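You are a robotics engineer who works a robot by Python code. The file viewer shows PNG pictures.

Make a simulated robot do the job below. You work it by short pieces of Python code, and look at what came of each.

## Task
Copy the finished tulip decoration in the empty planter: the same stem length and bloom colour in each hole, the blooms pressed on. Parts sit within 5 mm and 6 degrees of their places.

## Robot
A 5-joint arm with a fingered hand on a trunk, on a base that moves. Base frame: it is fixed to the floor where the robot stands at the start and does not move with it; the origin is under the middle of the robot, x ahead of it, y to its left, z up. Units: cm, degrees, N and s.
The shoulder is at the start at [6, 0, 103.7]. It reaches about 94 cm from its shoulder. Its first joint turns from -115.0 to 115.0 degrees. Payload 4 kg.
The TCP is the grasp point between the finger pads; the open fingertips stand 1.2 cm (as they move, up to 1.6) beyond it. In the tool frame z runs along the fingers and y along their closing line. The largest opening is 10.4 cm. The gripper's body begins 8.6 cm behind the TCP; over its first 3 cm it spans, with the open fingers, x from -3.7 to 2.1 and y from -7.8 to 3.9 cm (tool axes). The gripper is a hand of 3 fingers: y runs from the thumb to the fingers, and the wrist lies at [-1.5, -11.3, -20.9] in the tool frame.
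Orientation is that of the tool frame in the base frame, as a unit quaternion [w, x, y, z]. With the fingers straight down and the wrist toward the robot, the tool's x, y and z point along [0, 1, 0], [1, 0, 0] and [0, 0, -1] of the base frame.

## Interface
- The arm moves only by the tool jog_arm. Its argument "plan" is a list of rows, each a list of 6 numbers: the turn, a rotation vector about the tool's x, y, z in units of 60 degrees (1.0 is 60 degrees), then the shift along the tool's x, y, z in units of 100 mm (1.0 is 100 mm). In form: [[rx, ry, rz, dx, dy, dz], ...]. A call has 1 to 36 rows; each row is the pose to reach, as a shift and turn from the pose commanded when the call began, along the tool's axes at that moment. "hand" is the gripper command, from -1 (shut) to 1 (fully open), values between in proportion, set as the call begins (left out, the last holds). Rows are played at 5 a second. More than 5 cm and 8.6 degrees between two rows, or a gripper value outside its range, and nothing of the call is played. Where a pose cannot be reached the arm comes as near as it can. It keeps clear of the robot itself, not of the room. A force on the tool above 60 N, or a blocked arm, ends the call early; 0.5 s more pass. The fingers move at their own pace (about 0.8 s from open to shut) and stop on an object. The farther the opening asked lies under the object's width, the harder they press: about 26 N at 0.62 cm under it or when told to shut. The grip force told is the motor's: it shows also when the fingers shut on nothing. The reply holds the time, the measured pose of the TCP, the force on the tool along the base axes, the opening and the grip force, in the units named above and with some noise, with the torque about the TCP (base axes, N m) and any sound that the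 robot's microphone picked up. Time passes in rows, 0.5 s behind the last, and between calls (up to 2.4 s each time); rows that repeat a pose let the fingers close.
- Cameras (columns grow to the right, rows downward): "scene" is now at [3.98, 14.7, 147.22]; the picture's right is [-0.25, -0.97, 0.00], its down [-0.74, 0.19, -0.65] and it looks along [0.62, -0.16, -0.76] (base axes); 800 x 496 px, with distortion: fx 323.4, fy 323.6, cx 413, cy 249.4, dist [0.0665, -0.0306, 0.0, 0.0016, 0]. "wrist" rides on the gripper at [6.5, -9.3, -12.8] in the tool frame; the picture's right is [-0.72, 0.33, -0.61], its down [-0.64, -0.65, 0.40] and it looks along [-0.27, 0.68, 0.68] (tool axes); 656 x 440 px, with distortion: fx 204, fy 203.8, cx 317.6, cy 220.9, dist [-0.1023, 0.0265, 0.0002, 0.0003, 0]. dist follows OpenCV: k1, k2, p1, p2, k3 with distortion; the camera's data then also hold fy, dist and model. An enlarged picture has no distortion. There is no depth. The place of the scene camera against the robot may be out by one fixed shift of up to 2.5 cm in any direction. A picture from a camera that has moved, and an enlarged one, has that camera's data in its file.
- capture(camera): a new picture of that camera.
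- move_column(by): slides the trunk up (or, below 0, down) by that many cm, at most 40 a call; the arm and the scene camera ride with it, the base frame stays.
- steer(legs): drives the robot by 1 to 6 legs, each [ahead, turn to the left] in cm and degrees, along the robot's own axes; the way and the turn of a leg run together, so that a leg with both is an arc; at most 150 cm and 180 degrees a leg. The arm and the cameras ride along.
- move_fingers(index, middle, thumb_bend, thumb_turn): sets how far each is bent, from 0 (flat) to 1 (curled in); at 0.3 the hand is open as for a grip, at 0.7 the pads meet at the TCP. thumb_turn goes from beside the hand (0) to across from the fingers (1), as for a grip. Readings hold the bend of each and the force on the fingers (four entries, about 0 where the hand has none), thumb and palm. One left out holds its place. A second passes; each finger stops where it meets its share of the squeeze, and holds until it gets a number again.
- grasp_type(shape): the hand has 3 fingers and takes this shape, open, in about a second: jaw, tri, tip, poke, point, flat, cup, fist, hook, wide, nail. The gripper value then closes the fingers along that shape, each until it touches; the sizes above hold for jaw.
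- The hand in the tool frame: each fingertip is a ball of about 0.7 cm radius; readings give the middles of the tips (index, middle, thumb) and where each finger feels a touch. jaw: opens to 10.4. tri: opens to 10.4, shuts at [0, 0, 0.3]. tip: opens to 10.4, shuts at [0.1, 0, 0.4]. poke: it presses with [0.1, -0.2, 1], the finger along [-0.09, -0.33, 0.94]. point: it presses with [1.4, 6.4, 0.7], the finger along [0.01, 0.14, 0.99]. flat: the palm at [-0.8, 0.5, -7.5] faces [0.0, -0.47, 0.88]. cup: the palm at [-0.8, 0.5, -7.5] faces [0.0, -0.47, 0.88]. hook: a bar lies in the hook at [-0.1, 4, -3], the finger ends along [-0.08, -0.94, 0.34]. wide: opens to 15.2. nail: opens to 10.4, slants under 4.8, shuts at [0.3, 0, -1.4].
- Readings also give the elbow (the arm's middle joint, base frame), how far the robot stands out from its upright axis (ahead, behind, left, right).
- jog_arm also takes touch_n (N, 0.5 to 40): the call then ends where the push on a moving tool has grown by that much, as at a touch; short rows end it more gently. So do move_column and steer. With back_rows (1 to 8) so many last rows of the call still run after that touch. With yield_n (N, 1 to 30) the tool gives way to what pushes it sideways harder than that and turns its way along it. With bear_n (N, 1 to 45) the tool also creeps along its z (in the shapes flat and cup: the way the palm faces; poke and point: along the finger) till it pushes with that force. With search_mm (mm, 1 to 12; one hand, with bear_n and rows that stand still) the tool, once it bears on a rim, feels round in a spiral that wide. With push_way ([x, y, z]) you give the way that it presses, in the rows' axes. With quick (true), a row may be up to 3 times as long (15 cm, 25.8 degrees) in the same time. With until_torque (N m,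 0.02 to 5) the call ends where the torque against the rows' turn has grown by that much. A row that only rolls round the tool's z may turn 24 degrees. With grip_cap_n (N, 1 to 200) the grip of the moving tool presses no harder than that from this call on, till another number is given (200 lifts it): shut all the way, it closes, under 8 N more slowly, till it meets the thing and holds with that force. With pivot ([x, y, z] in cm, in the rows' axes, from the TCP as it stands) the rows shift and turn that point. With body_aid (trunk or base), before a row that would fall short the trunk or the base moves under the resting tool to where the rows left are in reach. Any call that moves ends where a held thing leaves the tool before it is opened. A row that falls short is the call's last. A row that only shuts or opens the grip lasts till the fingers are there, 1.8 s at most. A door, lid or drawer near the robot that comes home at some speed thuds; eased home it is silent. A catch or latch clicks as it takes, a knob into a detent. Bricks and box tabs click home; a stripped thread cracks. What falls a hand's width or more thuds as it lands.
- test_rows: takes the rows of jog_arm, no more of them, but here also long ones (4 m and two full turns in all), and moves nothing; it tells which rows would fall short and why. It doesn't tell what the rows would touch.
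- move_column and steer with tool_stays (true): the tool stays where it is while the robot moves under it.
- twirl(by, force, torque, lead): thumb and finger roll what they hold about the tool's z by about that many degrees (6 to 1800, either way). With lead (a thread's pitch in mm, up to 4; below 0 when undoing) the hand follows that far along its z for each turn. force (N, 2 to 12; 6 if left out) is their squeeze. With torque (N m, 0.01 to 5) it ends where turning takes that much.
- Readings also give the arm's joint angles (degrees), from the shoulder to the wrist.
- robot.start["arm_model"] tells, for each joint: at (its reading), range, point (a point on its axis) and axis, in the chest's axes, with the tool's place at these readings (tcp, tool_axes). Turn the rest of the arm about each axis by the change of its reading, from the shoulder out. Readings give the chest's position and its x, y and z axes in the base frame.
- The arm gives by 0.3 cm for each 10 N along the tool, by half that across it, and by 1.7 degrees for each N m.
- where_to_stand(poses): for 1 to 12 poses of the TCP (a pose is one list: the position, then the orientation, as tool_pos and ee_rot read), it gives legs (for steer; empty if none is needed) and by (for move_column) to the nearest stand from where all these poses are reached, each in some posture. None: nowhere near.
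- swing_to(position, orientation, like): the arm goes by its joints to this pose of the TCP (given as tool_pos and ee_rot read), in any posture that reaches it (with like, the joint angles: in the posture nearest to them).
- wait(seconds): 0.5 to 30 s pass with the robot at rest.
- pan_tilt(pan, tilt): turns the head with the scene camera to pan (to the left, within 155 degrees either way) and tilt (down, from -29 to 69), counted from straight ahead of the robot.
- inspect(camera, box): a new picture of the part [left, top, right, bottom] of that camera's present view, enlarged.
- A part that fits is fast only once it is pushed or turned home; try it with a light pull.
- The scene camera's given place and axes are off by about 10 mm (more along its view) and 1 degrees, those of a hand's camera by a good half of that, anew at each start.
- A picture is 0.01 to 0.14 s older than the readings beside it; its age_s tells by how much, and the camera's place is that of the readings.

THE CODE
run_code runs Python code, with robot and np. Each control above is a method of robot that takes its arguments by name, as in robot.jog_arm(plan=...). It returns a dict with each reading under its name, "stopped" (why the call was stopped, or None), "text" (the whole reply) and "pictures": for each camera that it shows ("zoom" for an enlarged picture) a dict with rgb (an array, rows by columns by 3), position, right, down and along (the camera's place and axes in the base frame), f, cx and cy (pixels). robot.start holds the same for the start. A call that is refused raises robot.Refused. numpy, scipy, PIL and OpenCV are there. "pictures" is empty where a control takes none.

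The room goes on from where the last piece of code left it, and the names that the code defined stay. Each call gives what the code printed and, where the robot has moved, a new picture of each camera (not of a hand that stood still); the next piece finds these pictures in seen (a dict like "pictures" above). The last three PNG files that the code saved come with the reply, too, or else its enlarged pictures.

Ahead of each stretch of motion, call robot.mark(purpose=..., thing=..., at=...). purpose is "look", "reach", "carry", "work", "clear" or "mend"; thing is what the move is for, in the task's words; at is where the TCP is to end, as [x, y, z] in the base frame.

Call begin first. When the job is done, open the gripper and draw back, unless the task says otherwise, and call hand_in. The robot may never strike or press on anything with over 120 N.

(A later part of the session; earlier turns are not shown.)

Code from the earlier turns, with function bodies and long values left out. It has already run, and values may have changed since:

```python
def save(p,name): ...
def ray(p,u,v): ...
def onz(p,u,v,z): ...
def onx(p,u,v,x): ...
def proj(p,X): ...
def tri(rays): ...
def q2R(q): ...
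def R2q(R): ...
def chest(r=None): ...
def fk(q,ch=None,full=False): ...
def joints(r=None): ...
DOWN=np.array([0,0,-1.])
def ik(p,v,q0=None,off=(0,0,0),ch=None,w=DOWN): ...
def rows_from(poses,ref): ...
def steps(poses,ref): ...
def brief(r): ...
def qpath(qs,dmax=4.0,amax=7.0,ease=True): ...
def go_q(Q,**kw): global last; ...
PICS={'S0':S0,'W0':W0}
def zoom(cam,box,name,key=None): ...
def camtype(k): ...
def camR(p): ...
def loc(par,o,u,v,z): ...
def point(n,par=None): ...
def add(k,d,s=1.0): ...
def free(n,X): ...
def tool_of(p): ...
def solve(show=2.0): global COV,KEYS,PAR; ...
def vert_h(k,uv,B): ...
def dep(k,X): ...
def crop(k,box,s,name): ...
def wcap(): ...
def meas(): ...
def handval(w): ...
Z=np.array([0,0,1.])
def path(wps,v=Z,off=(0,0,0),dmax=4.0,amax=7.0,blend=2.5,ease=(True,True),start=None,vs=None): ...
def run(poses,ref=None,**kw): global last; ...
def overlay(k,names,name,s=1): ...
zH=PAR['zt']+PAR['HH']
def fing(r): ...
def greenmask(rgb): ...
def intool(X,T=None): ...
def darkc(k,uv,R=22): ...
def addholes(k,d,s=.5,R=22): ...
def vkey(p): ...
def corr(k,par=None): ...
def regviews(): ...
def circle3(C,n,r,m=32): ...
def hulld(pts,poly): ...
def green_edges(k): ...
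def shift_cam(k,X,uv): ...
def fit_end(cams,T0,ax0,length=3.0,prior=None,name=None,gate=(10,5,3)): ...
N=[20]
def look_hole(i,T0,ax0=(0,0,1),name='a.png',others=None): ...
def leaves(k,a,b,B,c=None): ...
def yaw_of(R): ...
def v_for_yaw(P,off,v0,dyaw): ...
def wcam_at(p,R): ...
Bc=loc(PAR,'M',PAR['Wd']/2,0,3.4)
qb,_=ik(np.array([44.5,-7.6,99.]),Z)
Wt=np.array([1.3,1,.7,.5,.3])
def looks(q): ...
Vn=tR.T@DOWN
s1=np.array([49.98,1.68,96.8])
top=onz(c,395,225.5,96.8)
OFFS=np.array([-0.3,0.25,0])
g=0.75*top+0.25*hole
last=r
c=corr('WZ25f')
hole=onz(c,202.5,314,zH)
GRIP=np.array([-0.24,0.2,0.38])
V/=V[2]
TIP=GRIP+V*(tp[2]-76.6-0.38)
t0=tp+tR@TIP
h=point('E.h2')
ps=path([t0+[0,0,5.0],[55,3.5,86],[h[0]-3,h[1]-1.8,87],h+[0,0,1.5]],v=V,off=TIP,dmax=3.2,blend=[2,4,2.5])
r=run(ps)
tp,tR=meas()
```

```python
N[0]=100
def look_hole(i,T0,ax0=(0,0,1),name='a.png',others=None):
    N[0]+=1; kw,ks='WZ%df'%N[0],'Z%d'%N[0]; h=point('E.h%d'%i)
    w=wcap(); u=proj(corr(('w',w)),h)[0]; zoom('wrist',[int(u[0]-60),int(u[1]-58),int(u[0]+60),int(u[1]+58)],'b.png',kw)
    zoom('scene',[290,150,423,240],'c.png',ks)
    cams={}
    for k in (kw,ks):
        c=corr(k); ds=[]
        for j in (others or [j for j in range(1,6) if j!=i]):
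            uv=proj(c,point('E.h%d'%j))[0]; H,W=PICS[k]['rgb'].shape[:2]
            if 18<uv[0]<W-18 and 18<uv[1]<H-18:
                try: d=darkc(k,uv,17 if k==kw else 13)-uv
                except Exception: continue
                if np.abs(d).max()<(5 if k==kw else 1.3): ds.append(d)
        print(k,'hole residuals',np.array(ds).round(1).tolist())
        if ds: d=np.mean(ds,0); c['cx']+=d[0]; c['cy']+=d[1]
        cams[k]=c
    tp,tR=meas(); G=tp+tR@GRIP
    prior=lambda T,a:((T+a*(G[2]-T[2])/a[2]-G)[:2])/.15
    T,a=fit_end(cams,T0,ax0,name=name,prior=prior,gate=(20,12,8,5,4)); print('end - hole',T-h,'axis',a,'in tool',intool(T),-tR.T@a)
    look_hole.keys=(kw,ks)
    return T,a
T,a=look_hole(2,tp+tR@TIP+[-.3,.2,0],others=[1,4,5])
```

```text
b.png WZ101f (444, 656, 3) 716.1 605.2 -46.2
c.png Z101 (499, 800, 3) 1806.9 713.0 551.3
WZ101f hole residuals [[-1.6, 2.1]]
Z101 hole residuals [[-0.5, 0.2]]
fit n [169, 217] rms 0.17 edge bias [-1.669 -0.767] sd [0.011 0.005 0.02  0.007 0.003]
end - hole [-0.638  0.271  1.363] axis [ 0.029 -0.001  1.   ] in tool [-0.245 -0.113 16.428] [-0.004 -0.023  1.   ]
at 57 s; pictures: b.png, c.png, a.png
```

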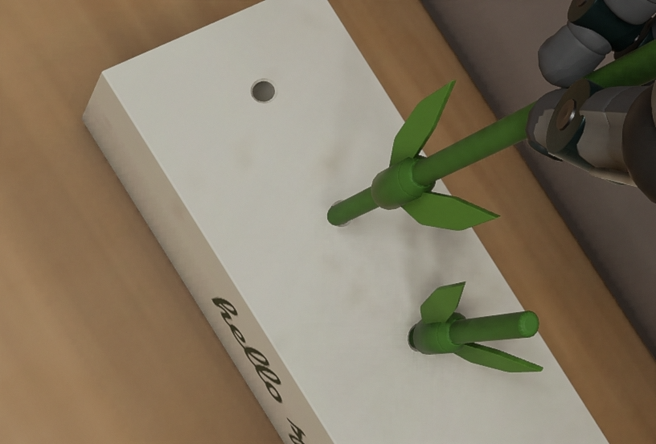

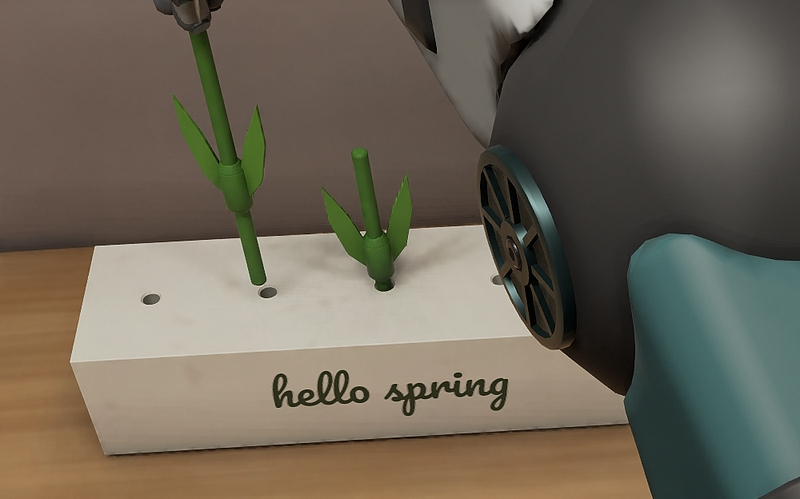

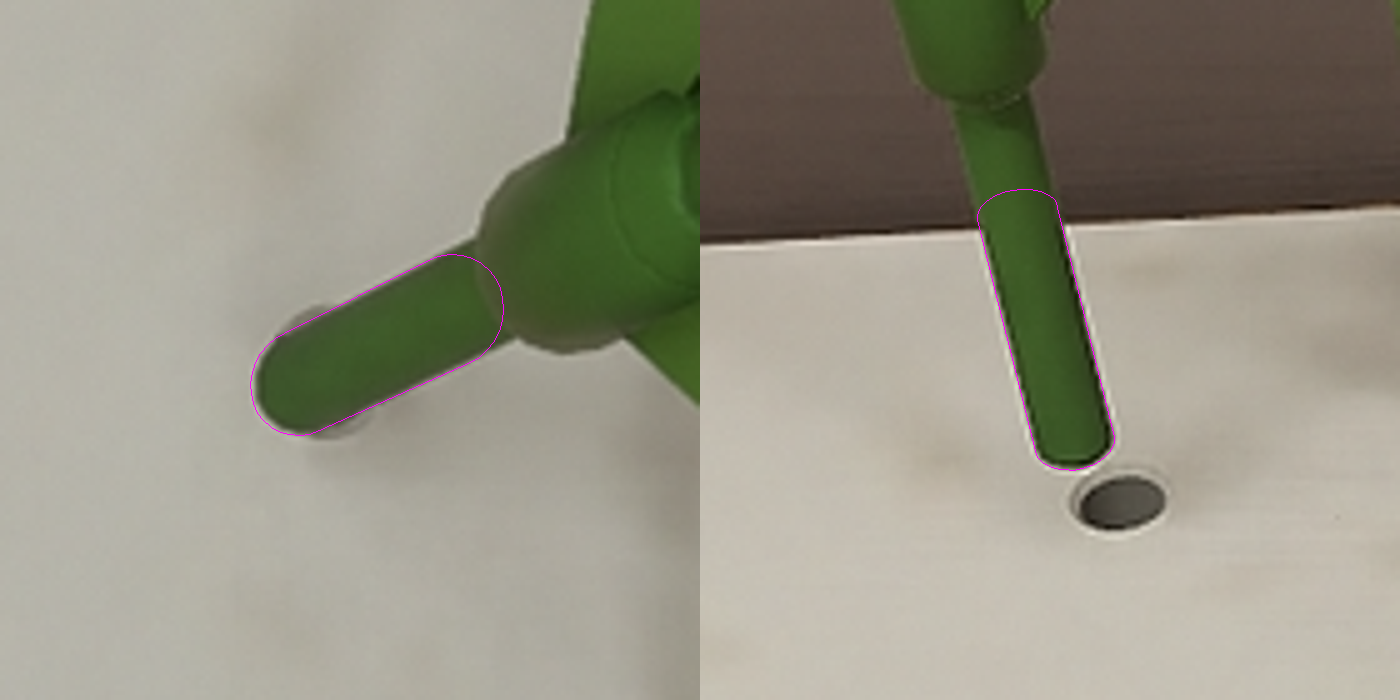

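```python
tp,tR=meas(); TIP=intool(T); V=-tR.T@a
leaves('WZ101f',(454,80),(500,215),T+a*10.5); leaves('Z101',(174,95),(259,104),T+a*10.5)
ps=path([h+[0,0,.9],h+[0,0,.33]],v=V,off=TIP,dmax=.6,blend=.3)
r=run(ps); fing(r)
tp,tR=meas(); print('expected',tp+tR@TIP-h); T,a=look_hole(2,tp+tR@TIP,others=[1,4,5])
```

```text
leaves z 95.06 off 0.00 span 4.10 yaw -25.7
leaves z 94.90 off 0.10 span 4.16 yaw -24.7
t 58.3 stopped None | pos [79.46, 18.89, 99.41] F [-0.3, 0.1, -0.3] M [0.01, -0.01, 0.03] w 0.09 gf 2.2 q [-13.3  50.   50.1  41.5   0.5] ff [1.6, 1.6, 0.0, 0.0, 1.9, 0.0]
  meas [79.52  18.885 99.433] miss [ 0.04   0.062 -0.016] rot miss [ 0.066 -0.216 -0.083]
t 58.3 w 0.09 gf 2.2 ff [1.6, 1.6, 0.0, 0.0, 1.9, 0.0] [0.7, 0.71, 0.71, 1.0] [[0.62, 0.8, 0.42], [-1.03, 0.5, 0.42], [0.03, -0.66, 0.27]] [[0.09, 0.5, 0.41], [-0.54, 0.36, 0.39], [-0.14, -0.08, 0.31]]
expected [0.102 0.08  0.316]
b.png WZ102f (444, 656, 3) 713.1 611.8 -52.8
c.png Z102 (499, 800, 3) 1806.9 713.0 551.3
WZ102f hole residuals [[-1.6, -2.6]]
Z102 hole residuals [[-0.7, 0.2], [-0.4, -0.1]]
fit n [170, 210] rms 0.16 edge bias [-1.803 -0.808] sd [0.012 0.005 0.02  0.007 0.003]
end - hole [-0.028 -0.054  0.275] axis [0.005 0.    1.   ] in tool [-0.347 -0.27  16.464] [-0.004 -0.032  0.999]
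at 58 s; pictures: scene, wrist, b.png, c.png, a.png
```

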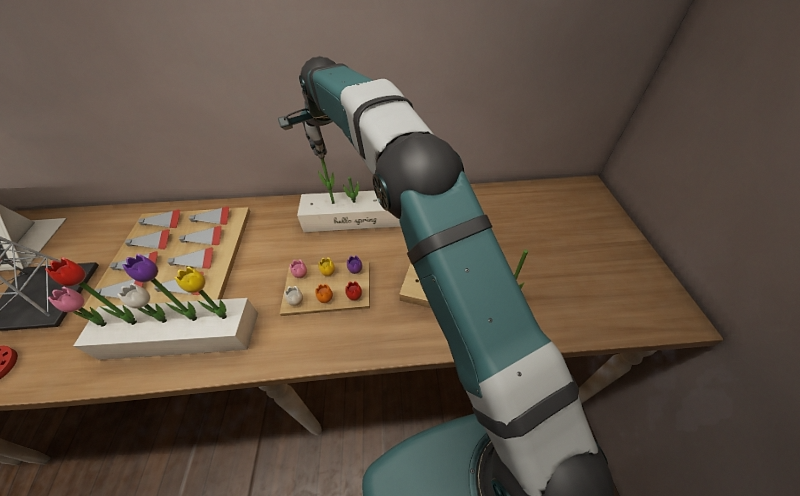

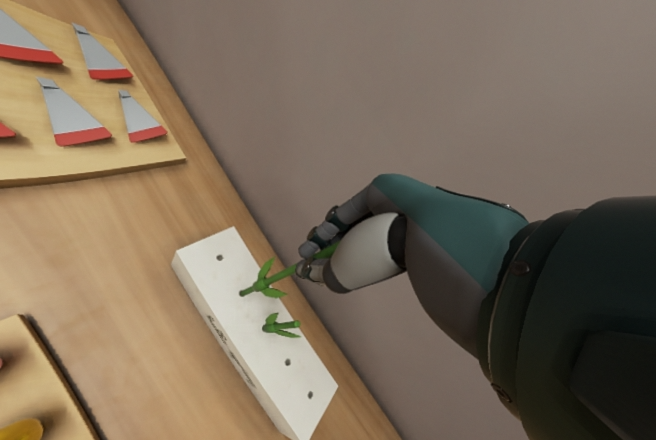

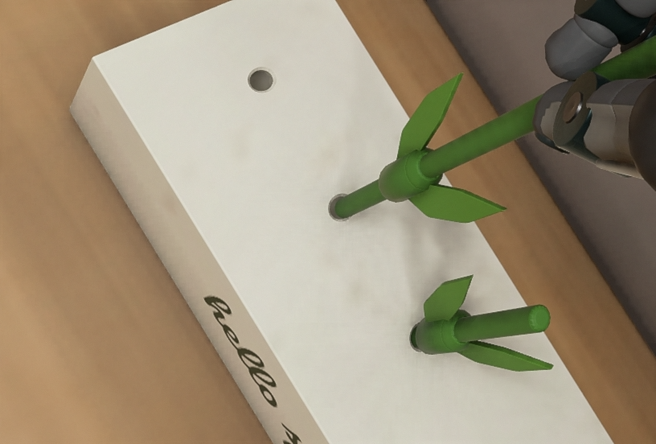

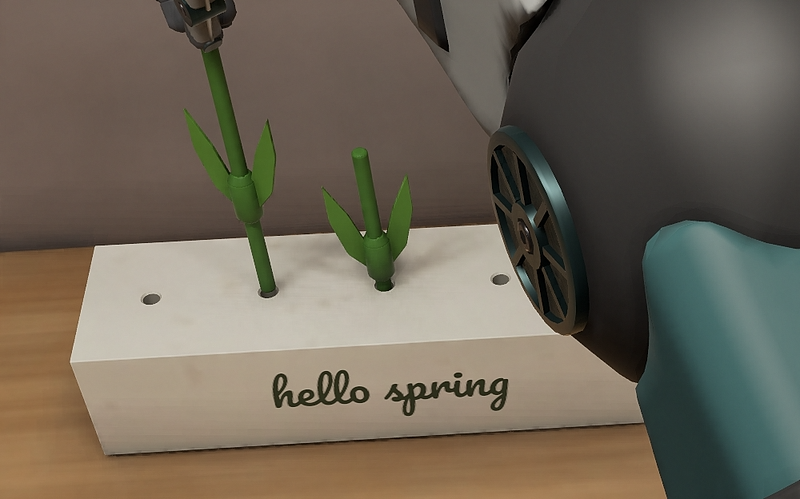

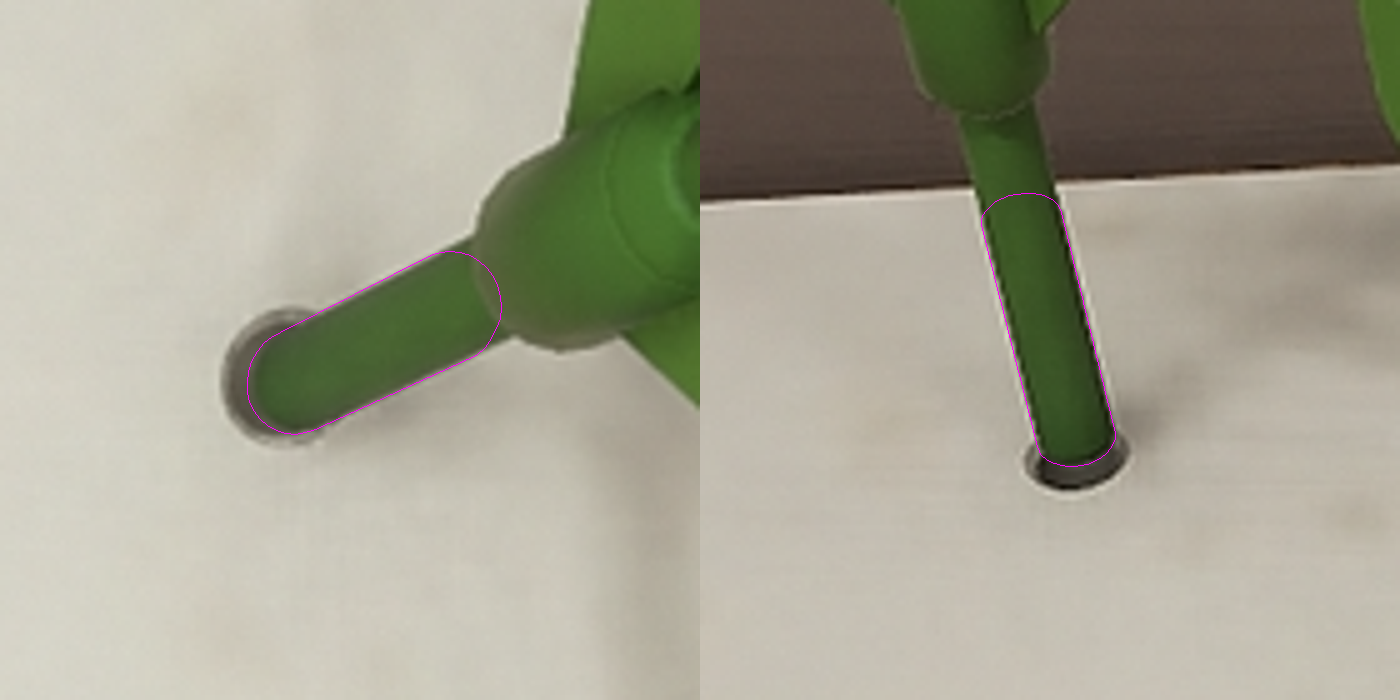

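```python
def insert(i,T,dyaw):
    h=point('E.h%d'%i); tp,tR=meas(); G=tp+tR@GRIP; Vn=tR.T@DOWN; d=h-T; dz=T[2]-h[2]
    G1=G+[d[0],d[1],-dz-.15]; G2=G+[d[0],d[1],-dz-2.2]; G3=G+[d[0],d[1],-dz-3.7]; G4=G+[d[0],d[1],-dz-4.25]
    V2=v_for_yaw(G3,GRIP,Vn,dyaw) if abs(dyaw)>1 else Vn
    ps=path([G1,G2,G3,G4],vs=[Vn,Vn,V2,V2],off=GRIP,dmax=.45,amax=4,blend=.15)
    r=run(ps,touch_n=2.5); fing(r); tp,tR=meas(); print('depth',(tp+tR@GRIP-G)[2]+dz)
    N[0]+=1; kw,ks='WZ%df'%N[0],'Z%d'%N[0]
    u=proj(corr(('w',wcap())),h+[0,0,3])[0]; zoom('wrist',[int(u[0]-60),int(u[1]-58),int(u[0]+60),int(u[1]+58)],'a.png',kw); zoom('scene',[280,135,423,230],'b.png',ks)
insert(2,T,10)
```

```text
t 61.0 stopped None | pos [79.5, 19.02, 95.04] F [0.5, -0.2, 2.3] M [0.0, -0.03, 0.0] w 0.1 gf 2.8 q [-13.8  51.6  54.5  34.9 -11.5] ff [2.4, 2.2, 0.0, 0.0, 1.8, 0.0]
  meas [79.504 18.897 94.978] miss [ 0.002 -0.037  0.104] rot miss [-0.075  0.039  0.022]
t 61.0 w 0.1 gf 2.8 ff [2.4, 2.2, 0.0, 0.0, 1.8, 0.0] [0.7, 0.71, 0.71, 1.0] [[0.62, 0.8, 0.42], [-1.03, 0.5, 0.42], [0.03, -0.74, 0.37]] [[0.23, 0.5, 0.42], [-0.53, 0.36, 0.31], [-0.14, -0.14, 0.26]]
depth -4.146291666850075
a.png WZ103f (444, 656, 3) 731.9 559.9 6.9
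b.png Z103 (499, 800, 3) 1713.2 722.7 600.8
at 61 s; pictures: scene, wrist, a.png, b.png
```

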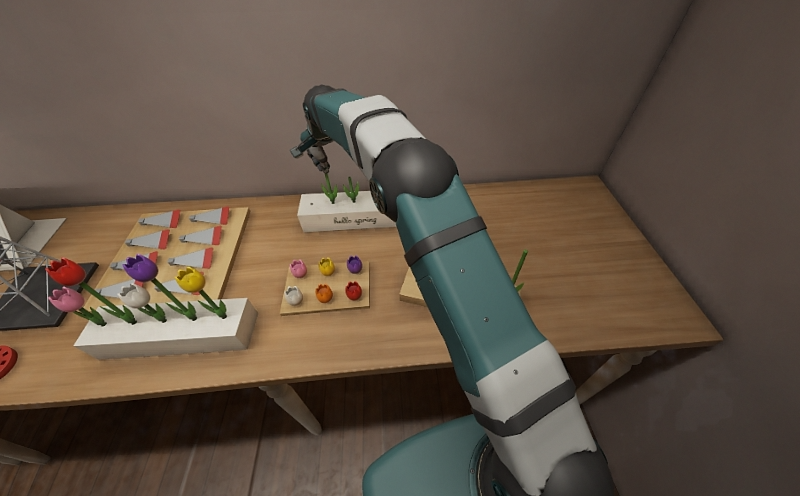

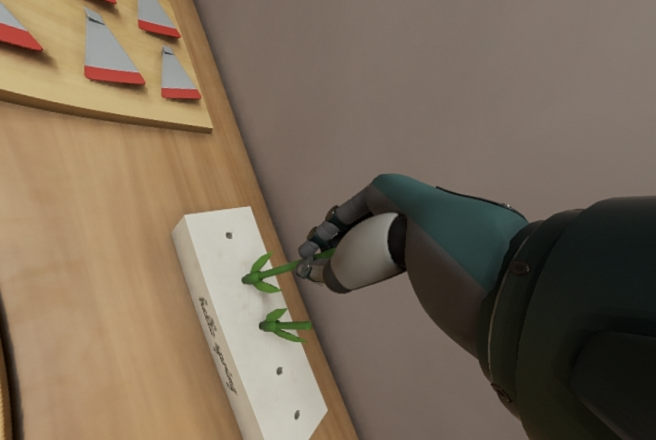

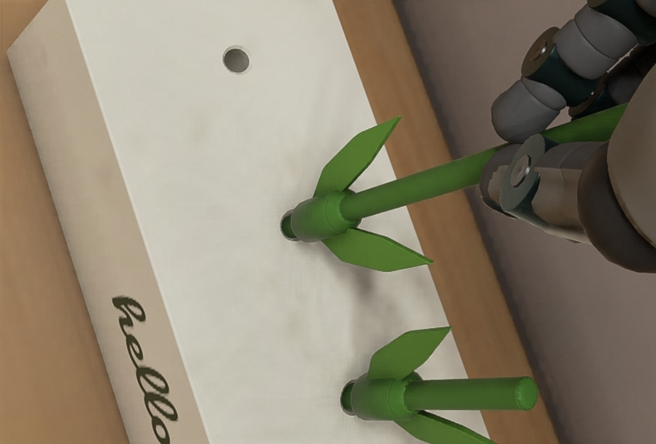

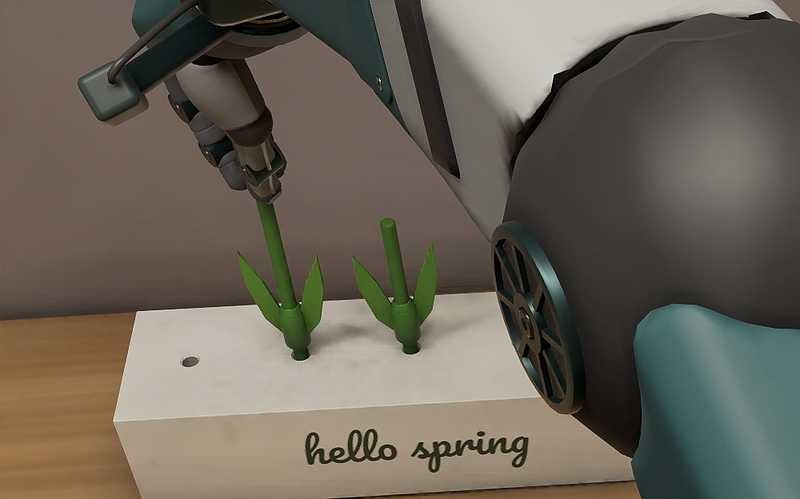

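```python
leaves('WZ103f',(400,116),(433,261),point('E.h2'))
from scipy.optimize import minimize
qa,_=ik(point('E.h2')+[0,0,20],Z)
def cost(q):
    p,ang,gr,uv,c=looks(q)
    pen=max(0,ang-56)**2+max(0,13-gr)**2+max(0,104-p[2])**2+np.sum(np.maximum(0,25-uv[:,0])**2)/100+np.sum(np.maximum(0,uv[:,1]-410)**2)/100
    return np.linalg.norm((q-qa)*Wt)+np.linalg.norm((q-qb)*Wt)+3*pen
ql=minimize(cost,[-16,34,57,60,37],method='Nelder-Mead',options=dict(maxfev=4000)).x; print(ql,looks(ql)[:4])
tp,tR=meas(); Vn=tR.T@DOWN; G=tp+tR@GRIP
up=path([G+[0,0,7.0]],v=Vn,off=GRIP,dmax=2.6,ease=(True,False)); ref=path.ref; qu=path.Q[-1]
def jseg(q0,q1,dmax=3.6,amax=7.0,ease=(False,True)):
    D=np.linspace(q0,q1,60); Pz=[fk(q) for q in D]; st=steps(Pz[1:],Pz[0]); c=np.r_[0,np.cumsum(np.maximum(st[:,0]/dmax,st[:,1]/amax))]
    head=[.4,.75] if ease[0] else []; tail=[.7,.35] if ease[1] else []
    w=head+[1]*max(0,int(np.ceil(c[-1]-sum(head)-sum(tail))))+tail; t=np.cumsum(w)/np.sum(w)*c[-1]
    return [fk(np.array([np.interp(x,c,D[:,i]) for i in range(5)])) for x in t]
ps=[(tp,tR)]*2+up+jseg(qu,ql)
for p,R in ps: print(p)
print(steps(ps,ref).max(0))
robot.mark(purpose='clear',thing='long stem',at=[float(x) for x in up[-1][0]])
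r=run([(tp,tR)]*2+up,ref,hand=handval(2.2)); 
robot.mark(purpose='look',thing="finished planter's far side (which way it faces)",at=[float(x) for x in fk(ql)[0]])
r=run(jseg(joints(),ql),meas())
uv=proj(corr(('w',wcap())),Bc)[0]; print(uv)
zoom('wrist',[max(0,int(uv[0]-70)),int(uv[1]-70),int(uv[0]+90),min(440,int(uv[1]+70))],'a.png','WZback')
zoom('scene',[280,135,423,230],'b.png','Z104')
```

```text
leaves z 89.86 off 0.14 span 4.11 yaw -18.9
[-14.558  26.824  67.975  55.313  42.498] (array([ 67.586,  19.569, 111.927]), np.float64(56.04735937873091), np.float64(12.97690216942858), array([[111.475, 350.768],
       [ 71.326, 339.585],
       [ 24.5  , 329.835]]))
[79.504 18.897 94.978]
[79.504 18.897 94.978]
[79.504 18.897 95.867]
[79.504 18.897 97.533]
[79.504 18.897 99.756]
[ 79.504  18.897 101.978]
[ 78.099  19.113 103.327]
[ 76.666  19.301 104.66 ]
[ 75.209  19.457 105.967]
[ 73.731  19.574 107.242]
[ 72.236  19.648 108.478]
[ 70.725  19.676 109.667]
[ 69.2    19.652 110.802]
[ 68.126  19.604 111.56 ]
[ 67.586  19.569 111.927]
[2.222 6.736]
t 63.7 stopped None | pos [79.63, 18.99, 101.82] F [0.0, -0.4, 0.4] M [0.01, -0.05, -0.01] w 2.3 gf 0.1 q [-13.9  50.2  46.   44.8 -11.5] ff [0.1, 0.0, 0.0, 0.0, 0.0, 0.0]
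  meas [ 79.578  18.834 101.832] miss [ 0.074 -0.063 -0.146] rot miss [-0.117  0.017 -0.071]
t 65.9 stopped None | pos [67.56, 19.4, 112.09] F [-0.4, 0.9, -0.2] M [0.02, 0.01, -0.03] w 2.3 gf 0.0 q [-14.4  26.6  68.   55.7  42.5] ff [0.0, 0.0, 0.0, 0.1, 0.0, 0.0]
  meas [ 67.593  19.275 112.124] miss [-0.014 -0.305  0.223] rot miss [-0.125  0.21  -0.152]
[ 69.897 339.236]
a.png WZback (444, 656, 3) 575.0 1050.3 -144.7
b.png Z104 (499, 800, 3) 1713.2 722.7 600.8
at 66 s; pictures: scene, wrist, a.png, b.png
```

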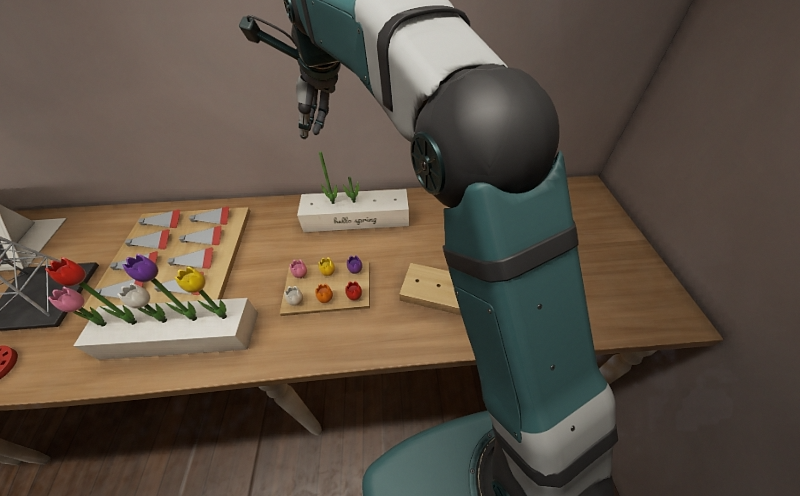

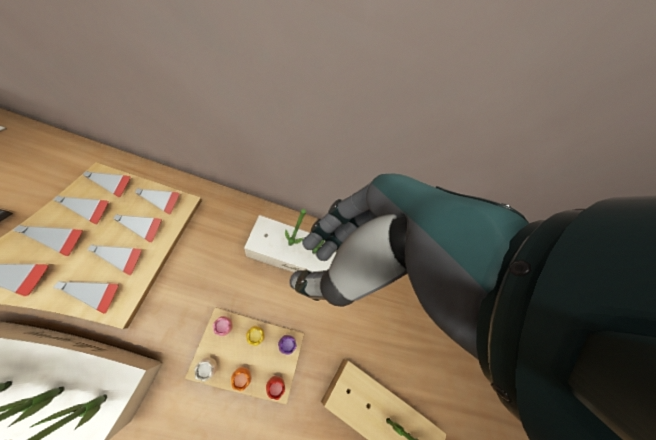

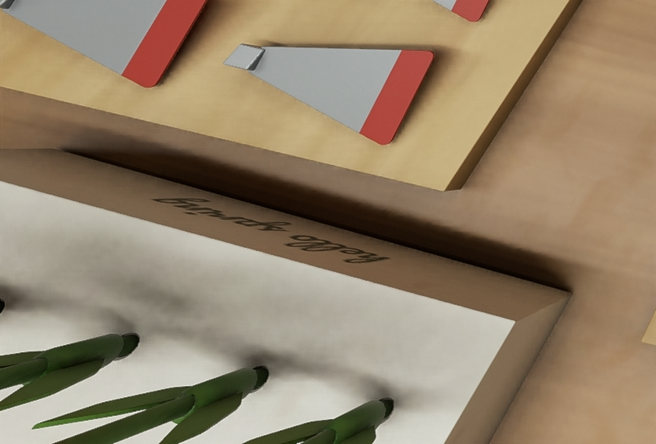

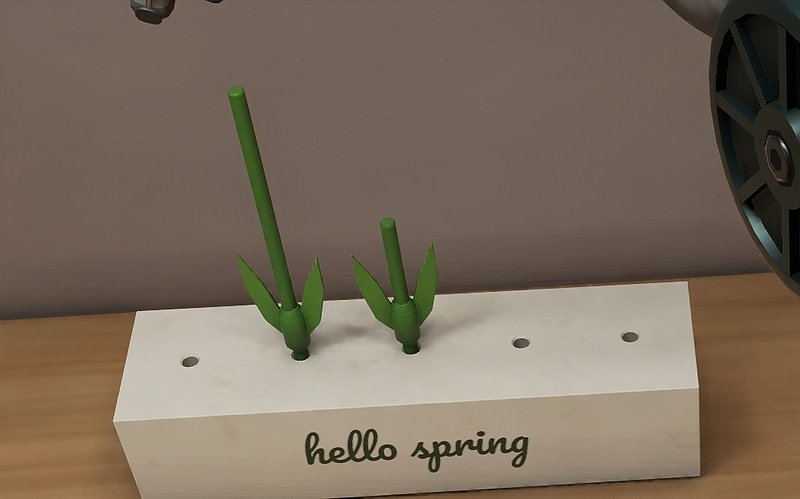

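```python
leaves('Z104',(238,254),(317,256),point('E.h2')); leaves('Z104',(352,256),(433,243),point('E.h3'))
zoom('wrist',[180,300,315,410],'a.png','WZtray')
zoom('wrist',[310,345,450,440],'b.png','WZhold')
zoom('scene',[262,243,392,323],'c.png','Zblooms2')
```

```text
leaves z 89.52 off 0.06 span 4.12 yaw -17.3
leaves z 89.50 off 0.03 span 4.21 yaw -0.3
a.png WZtray (444, 656, 3) 702.3 594.6 -276.9
b.png WZhold (444, 656, 3) 793.9 59.2 -501.7
c.png Zblooms2 (499, 800, 3) 2014.6 930.5 41.3
at 66 s; pictures: a.png, b.png, c.png
```

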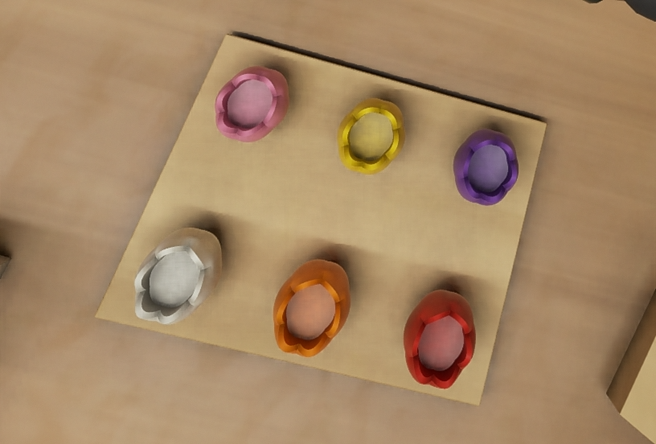

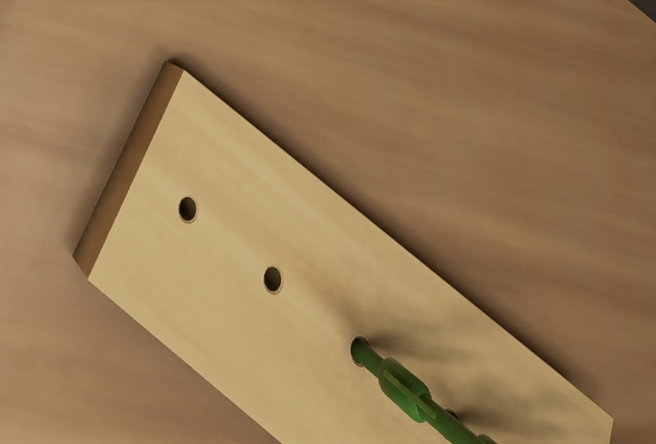

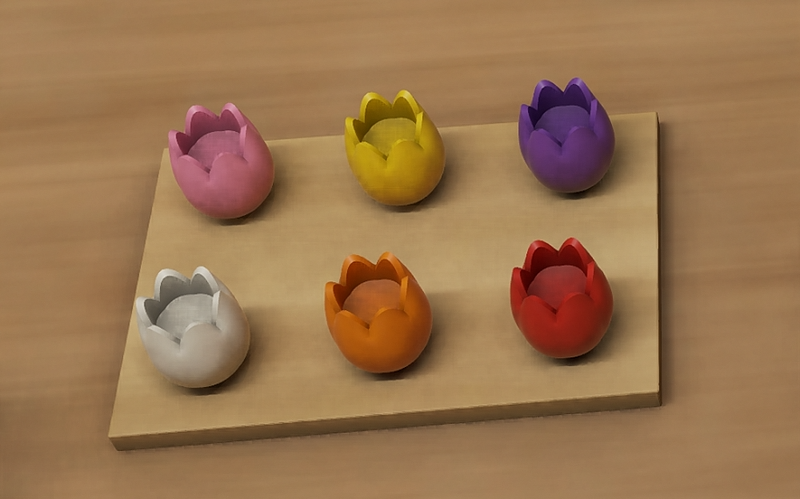

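```python
s3=np.array([44.45,-7.66,92.84])
robot.mark(purpose='reach',thing='medium stem',at=[44.3,-7.3,89.0])
ps=path([[s3[0]+.5,s3[1]+.5,98.5],[s3[0],s3[1],93.6]],off=OFFS,dmax=3.8,blend=3)
for (p,R),q in zip(ps,path.Q): print(p+R@OFFS,q)
r=run(ps); fing(r)
zoom('wrist',[215,195,365,325],'a.png','WZ105f')
```

```text
[ 66.799  17.894 111.429] [-13.645  24.655  71.596  54.103  40.467]
[ 65.095  15.941 110.421] [-12.352  20.888  78.604  50.801  36.911]
[ 62.824  13.336 109.077] [-10.501  16.289  87.105  46.668  32.155]
[ 60.552  10.731 107.732] [-8.485 12.038 94.916 42.704 27.443]
[ 58.28    8.125 106.388] [ -6.278   8.052 102.21   38.825  22.834]
[ 56.007   5.519 105.043] [ -3.852   4.289 109.084  34.98   18.382]
[ 53.732   2.911 103.697] [ -1.177   0.739 115.594  31.139  14.129]
[ 51.456   0.301 102.35 ] [  1.782  -2.589 121.765  27.282  10.103]
[ 49.178  -2.311 101.002] [  5.056  -5.661 127.603  23.387   6.325]
[46.899 -4.925 99.653] [  8.675  -8.421 133.096  19.429   2.801]
[45.001 -7.084 97.412] [ 11.953  -9.177 138.324  13.947   0.233]
[44.582 -7.528 94.89 ] [ 12.692  -6.672 140.929   8.737  -0.008]
[44.45 -7.66 93.6 ] [ 12.921  -5.066 141.998   6.062  -0.008]
t 68.9 stopped None | pos [44.67, -6.81, 93.2] F [-0.7, 0.5, 0.4] M [0.01, -0.01, 0.0] w 2.3 gf 0.1 q [ 12.3  -4.4 141.9   5.3   0.3] ff [0.0, 0.0, 0.0, 0.0, 0.0, 0.1]
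  meas [44.683 -6.984 93.37 ] miss [ 0.41   0.328 -0.23 ] rot miss [ 0.131 -0.068  0.378]
t 68.9 w 2.3 gf 0.1 ff [0.0, 0.0, 0.0, 0.0, 0.0, 0.1] [0.62, 0.62, 0.61, 1.0] [[0.6, 1.81, 0.4], [-1.06, 1.83, 0.4], [0.07, -1.88, 0.28]] None
a.png WZ105f (444, 656, 3) 664.3 424.0 86.8
at 69 s; pictures: scene, wrist, a.png
```

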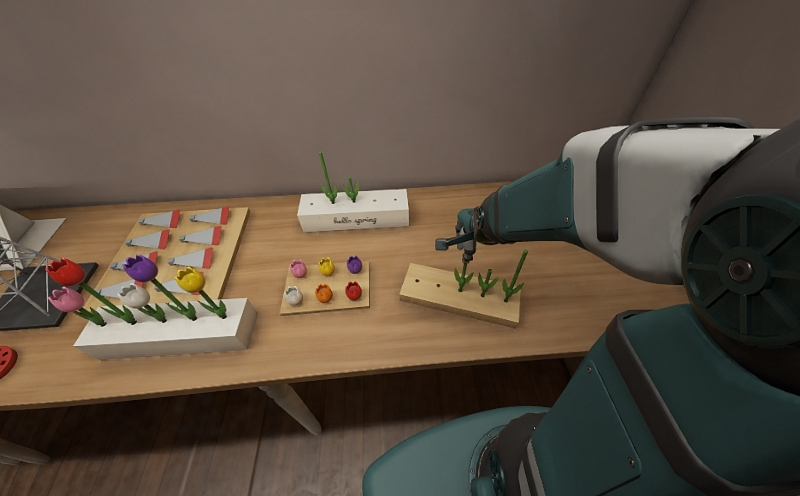

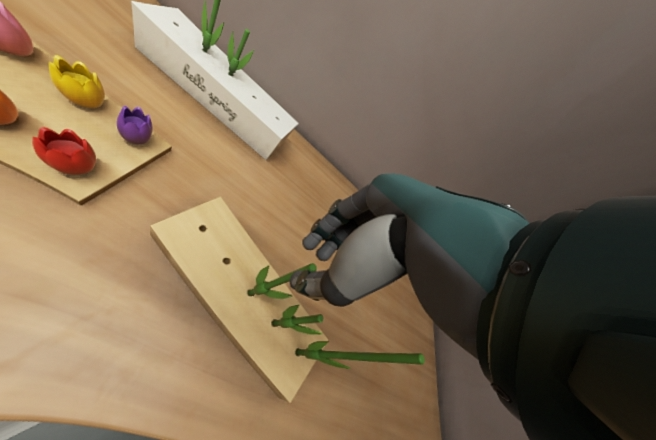

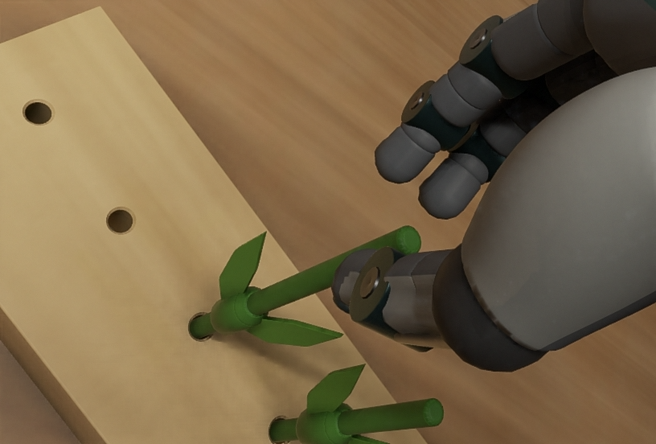

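```python
def grip_stem(k,tuv,huv,ztop,zg,v=Z):
    c=corr(k); top=onz(c,*tuv,ztop); hole=onz(c,*huv,zH); print('top',top,'hole',hole,'in tool',intool(top))
    g=0.75*top+0.25*hole; z0=meas()[0][2]
    ps=path([[g[0],g[1],z0-min(1.2,(z0-zg)*.5)],[g[0],g[1],zg]],v=v,off=OFFS,dmax=1.8,blend=.5)
    print(path.Q[-1])
    r=run(ps,hand=handval(1.3)); fing(r); print('stem in tool',intool(top))
    global last
    r=robot.jog_arm(plan=[[0,0,0,0,0,0]]*6,hand=-1,grip_cap_n=2.5); last=r; fing(r)
    N[0]+=1; k='WZ%df'%N[0]; zoom('wrist',[215,195,365,325],'a.png',k)
grip_stem('WZ105f',(408,239.5),(202.5,326),92.84,89.0)
```

```text
top [44.532 -7.665 92.84 ] hole [44.489 -7.696 78.736] in tool [-0.699 -0.001  0.528]
[ 12.893   2.339 144.323  -3.675  -0.015]
t 70.4 stopped None | pos [44.13, -7.14, 89.02] F [0.4, -0.5, 0.7] M [-0.02, -0.01, -0.02] w 1.8 gf 2.1 q [ 12.9   1.8 145.   -3.9   0.2] ff [0.0, 0.0, 0.0, 0.0, 0.1, 0.1]
  meas [44.079 -7.306 89.009] miss [-0.265  0.019  0.009] rot miss [ 0.128 -0.131 -0.191]
t 70.4 w 1.8 gf 2.1 ff [0.0, 0.0, 0.0, 0.0, 0.1, 0.1] [0.67, 0.65, 0.63, 1.0] [[0.59, 1.27, 0.35], [-1.04, 1.44, 0.26], [0.11, -1.42, 0.26]] None
stem in tool [-0.237  0.529 -3.831]
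t 72.9 w 0.0 gf 2.4 ff [1.8, 2.7, 0.1, 0.0, 2.9, 0.1] [0.7, 0.7, 0.7, 1.0] [[0.66, 0.45, 0.39], [-1.16, 0.52, 0.44], [-0.03, -0.68, 0.3]] [[0.11, 0.32, 0.36], [-0.77, 0.38, 0.43], [-0.23, -0.15, 0.32]]
a.png WZ104f (444, 656, 3) 664.3 424.0 86.8
at 73 s; pictures: scene, wrist, a.png
```

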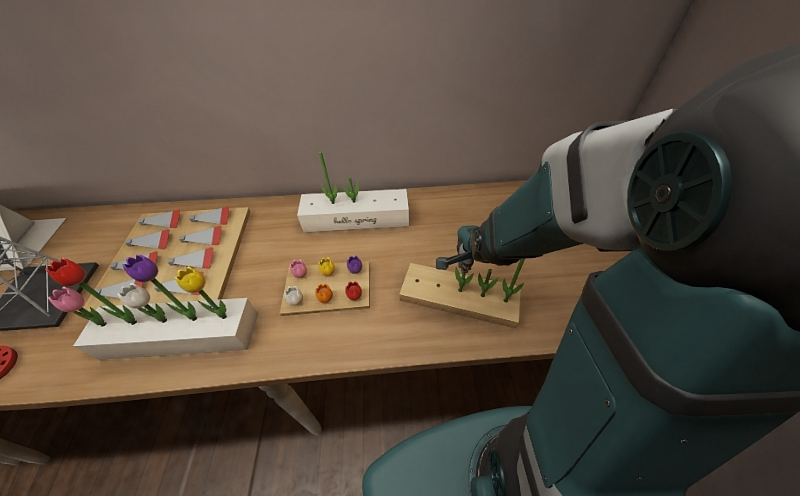

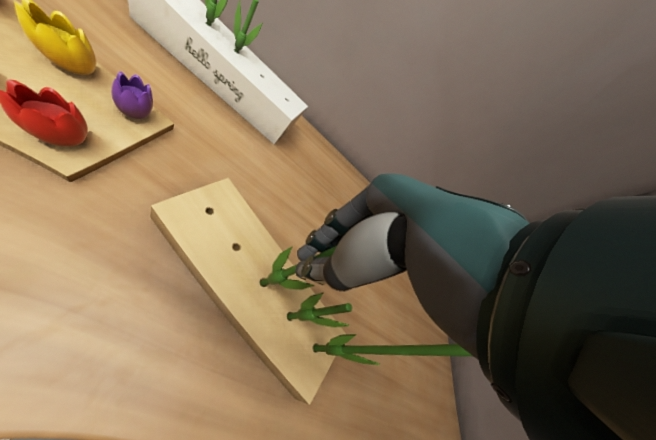

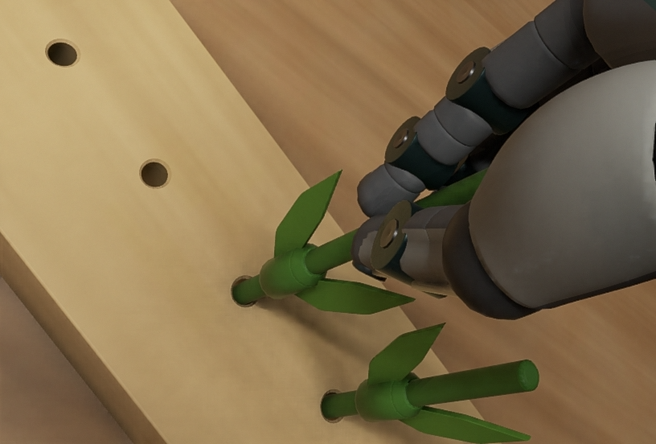

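```python
def carry_stem(k,huv,i,via,others,grip):
    global GRIP,V,TIP,T,a
    c=corr(k); hole=onz(c,*huv,zH); GRIP=np.array(grip); tp,tR=meas()
    V=intool(hole)-GRIP; V/=V[2]; V[1]-=.015; TIP=GRIP+V*(tp[2]-76.6-0.38); print(V,TIP)
    t0=tp+tR@TIP; h=point('E.h%d'%i)
    robot.mark(purpose='carry',thing=carry_stem.thing,at=[float(h[0]-.2),float(h[1]+.2),float(h[2]-4+TIP[2])])
    ps=path([t0+[0,0,5.0]]+via+[h+[0,0,1.3]],v=V,off=TIP,dmax=3.4,blend=[2]+[4]*(len(via)-1)+[3])
    print(path.Q.min(0),path.Q.max(0))
    r=run(ps); fing(r)
    tp,tR=meas(); print('expected',tp+tR@TIP-h); T,a=look_hole(i,tp+tR@TIP,others=others)
r=robot.wait(seconds=0.5); last=r; fing(r)
assert min(r['finger forces'][0],r['finger forces'][1],r['finger forces'][4])>0.8
leaves('WZ104f',(341,170),(416,299),onz(corr('WZ104f'),247,291,zH))
carry_stem.thing='medium stem'
carry_stem('WZ104f',(247,291),1,[[50,-3.5,86],[73,21.8,87]],[4,5],[-0.3,0.3,0.38])
```

```text
t 73.4 w 0.0 gf 2.3 ff [1.8, 2.7, 0.1, 0.1, 2.9, 0.0] [0.7, 0.7, 0.7, 1.0] [[0.66, 0.45, 0.39], [-1.16, 0.52, 0.44], [-0.03, -0.68, 0.3]] [[0.11, 0.25, 0.42], [-0.63, 0.46, 0.44], [-0.17, -0.14, 0.26]]
leaves z 87.22 off 0.06 span 4.19 yaw -38.5
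[-0.011 -0.004  1.   ] [-0.428  0.254 12.44 ]
[-17.306  -5.513  34.431  -1.125   0.445] [ 13.048  61.003 144.319  47.347   0.996]
t 77.7 stopped None | pos [80.4, 24.78, 96.38] F [-0.7, 0.0, -0.4] M [0.0, 0.0, 0.01] w 0.0 gf 2.8 q [-17.3  60.3  35.8  46.8   1.1] ff [2.0, 2.7, 0.0, 0.0, 2.7, 0.0]
  meas [80.485 24.86  96.506] miss [0.02  0.041 0.072] rot miss [-0.012  0.116 -0.024]
t 77.7 w 0.0 gf 2.8 ff [2.0, 2.7, 0.0, 0.0, 2.7, 0.0] [0.7, 0.7, 0.7, 1.0] [[0.66, 0.45, 0.39], [-1.16, 0.52, 0.44], [-0.03, -0.68, 0.3]] [[0.09, 0.33, 0.47], [-0.68, 0.41, 0.35], [-0.18, -0.11, 0.29]]
expected [-0.006  0.038  1.372]
b.png WZ105f (444, 656, 3) 722.3 576.9 -32.3
c.png Z105 (499, 800, 3) 1806.9 713.0 551.3
WZ105f hole residuals []
Z105 hole residuals []
fit n [207, 213] rms 0.37 edge bias [-1.363 -0.843] sd [0.014 0.005 0.022 0.01  0.003]
end - hole [ 0.165 -0.149  0.681] axis [ 0.041 -0.002  0.999] in tool [-0.664  0.363 13.129] [ 0.003 -0.041  0.999]
at 78 s; pictures: scene, wrist, b.png, c.png, a.png
```

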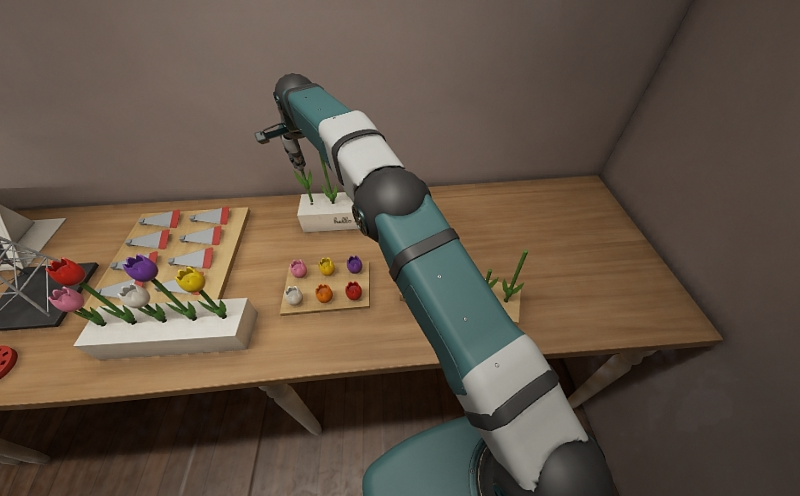

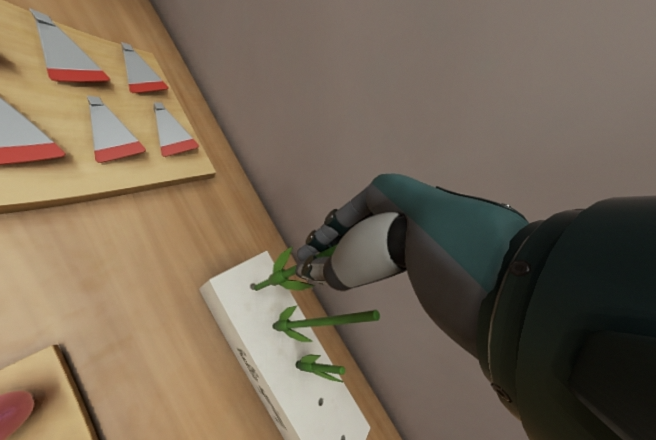

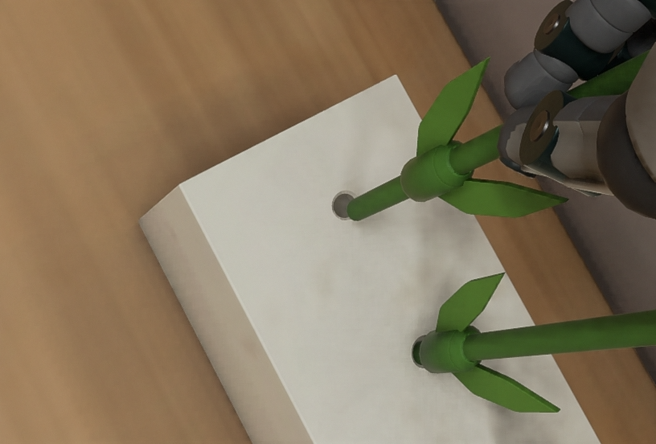

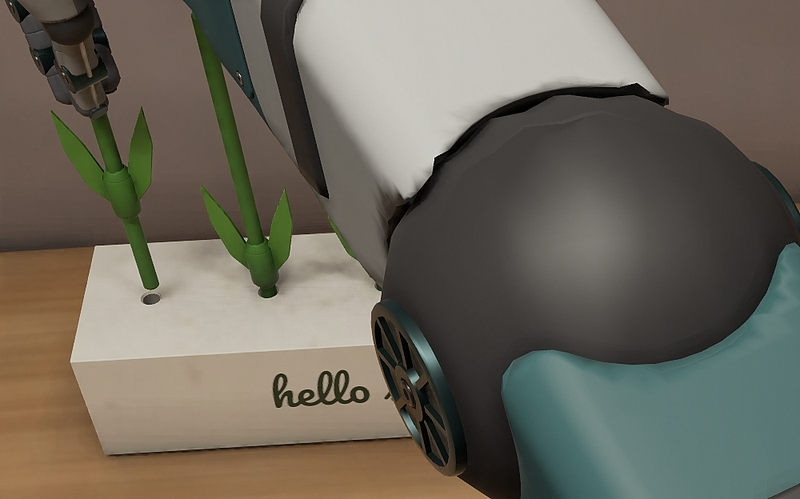

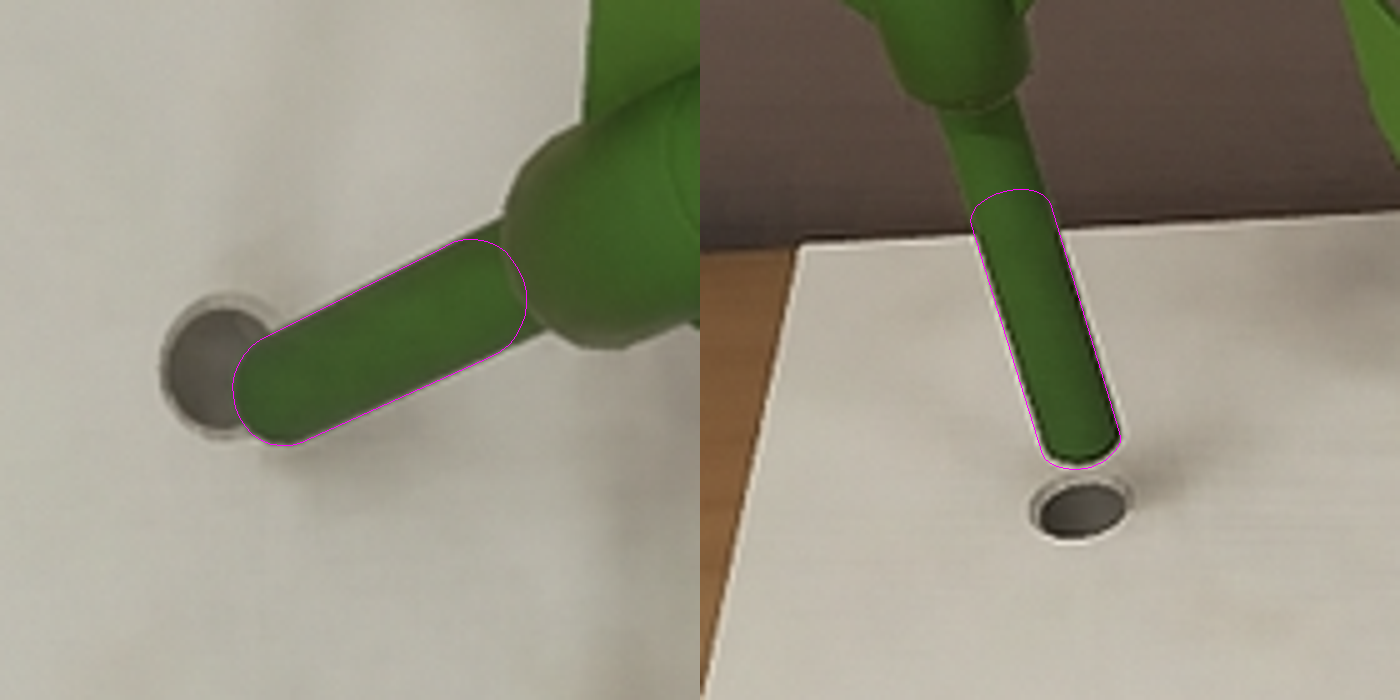

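```python
k='WZ105f'; c=corr(k); h=point('E.h1')
for n,uv in [('E.flt',(180,183)),('E.blt',(396,74)),('E.flb',(140,221))]: print(n,np.array(uv)-proj(c,point(n))[0])
def refit(i,ringuv,T0,name='a.png'):
    kw,ks=look_hole.keys; h=point('E.h%d'%i)
    cw=shift_cam(kw,h+[0,0,.08],ringuv); print('ring residual',cw['cx']-PICS[kw]['cx'],cw['cy']-PICS[kw]['cy'])
    cs=corr(ks); cs['cx']-=.4
    tp,tR=meas(); G=tp+tR@GRIP
    prior=lambda T,a:((T+a*(G[2]-T[2])/a[2]-G)[:2])/.2
    T,a=fit_end({kw:cw,ks:cs},T0,(0,0,1),name=name,prior=prior,gate=(20,12,8,5,4)); print('end - hole',T-h,'axis',a,'in tool',intool(T),-tR.T@a)
    return T,a
u=proj(c,T+a*1.2)[0]; b=np.array([int(u[0]-70),int(u[1]-70)]); ring=b+np.array([229,367])/5-.5; print(ring)
T,a=refit(1,ring,T)
leaves(k,(489,57),(569,199),T+a*10.5)
```

```text
E.flt [ 2.909 -9.911]
E.blt [ 2.415 -7.663]
E.flb [ 3.138 -6.018]
[345.3 204.9]
ring residual 1.7761816280930134 -7.68300025547822
fit n [200, 215] rms 0.17 edge bias [-1.772 -0.828] sd [0.012 0.005 0.02  0.008 0.003]
end - hole [-0.227 -0.243  1.044] axis [0.021 0.006 1.   ] in tool [-0.639 -0.039 12.764] [-0.011 -0.024  1.   ]
leaves z 94.86 off 0.17 span 4.16 yaw -10.3
at 78 s; pictures: a.png
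```

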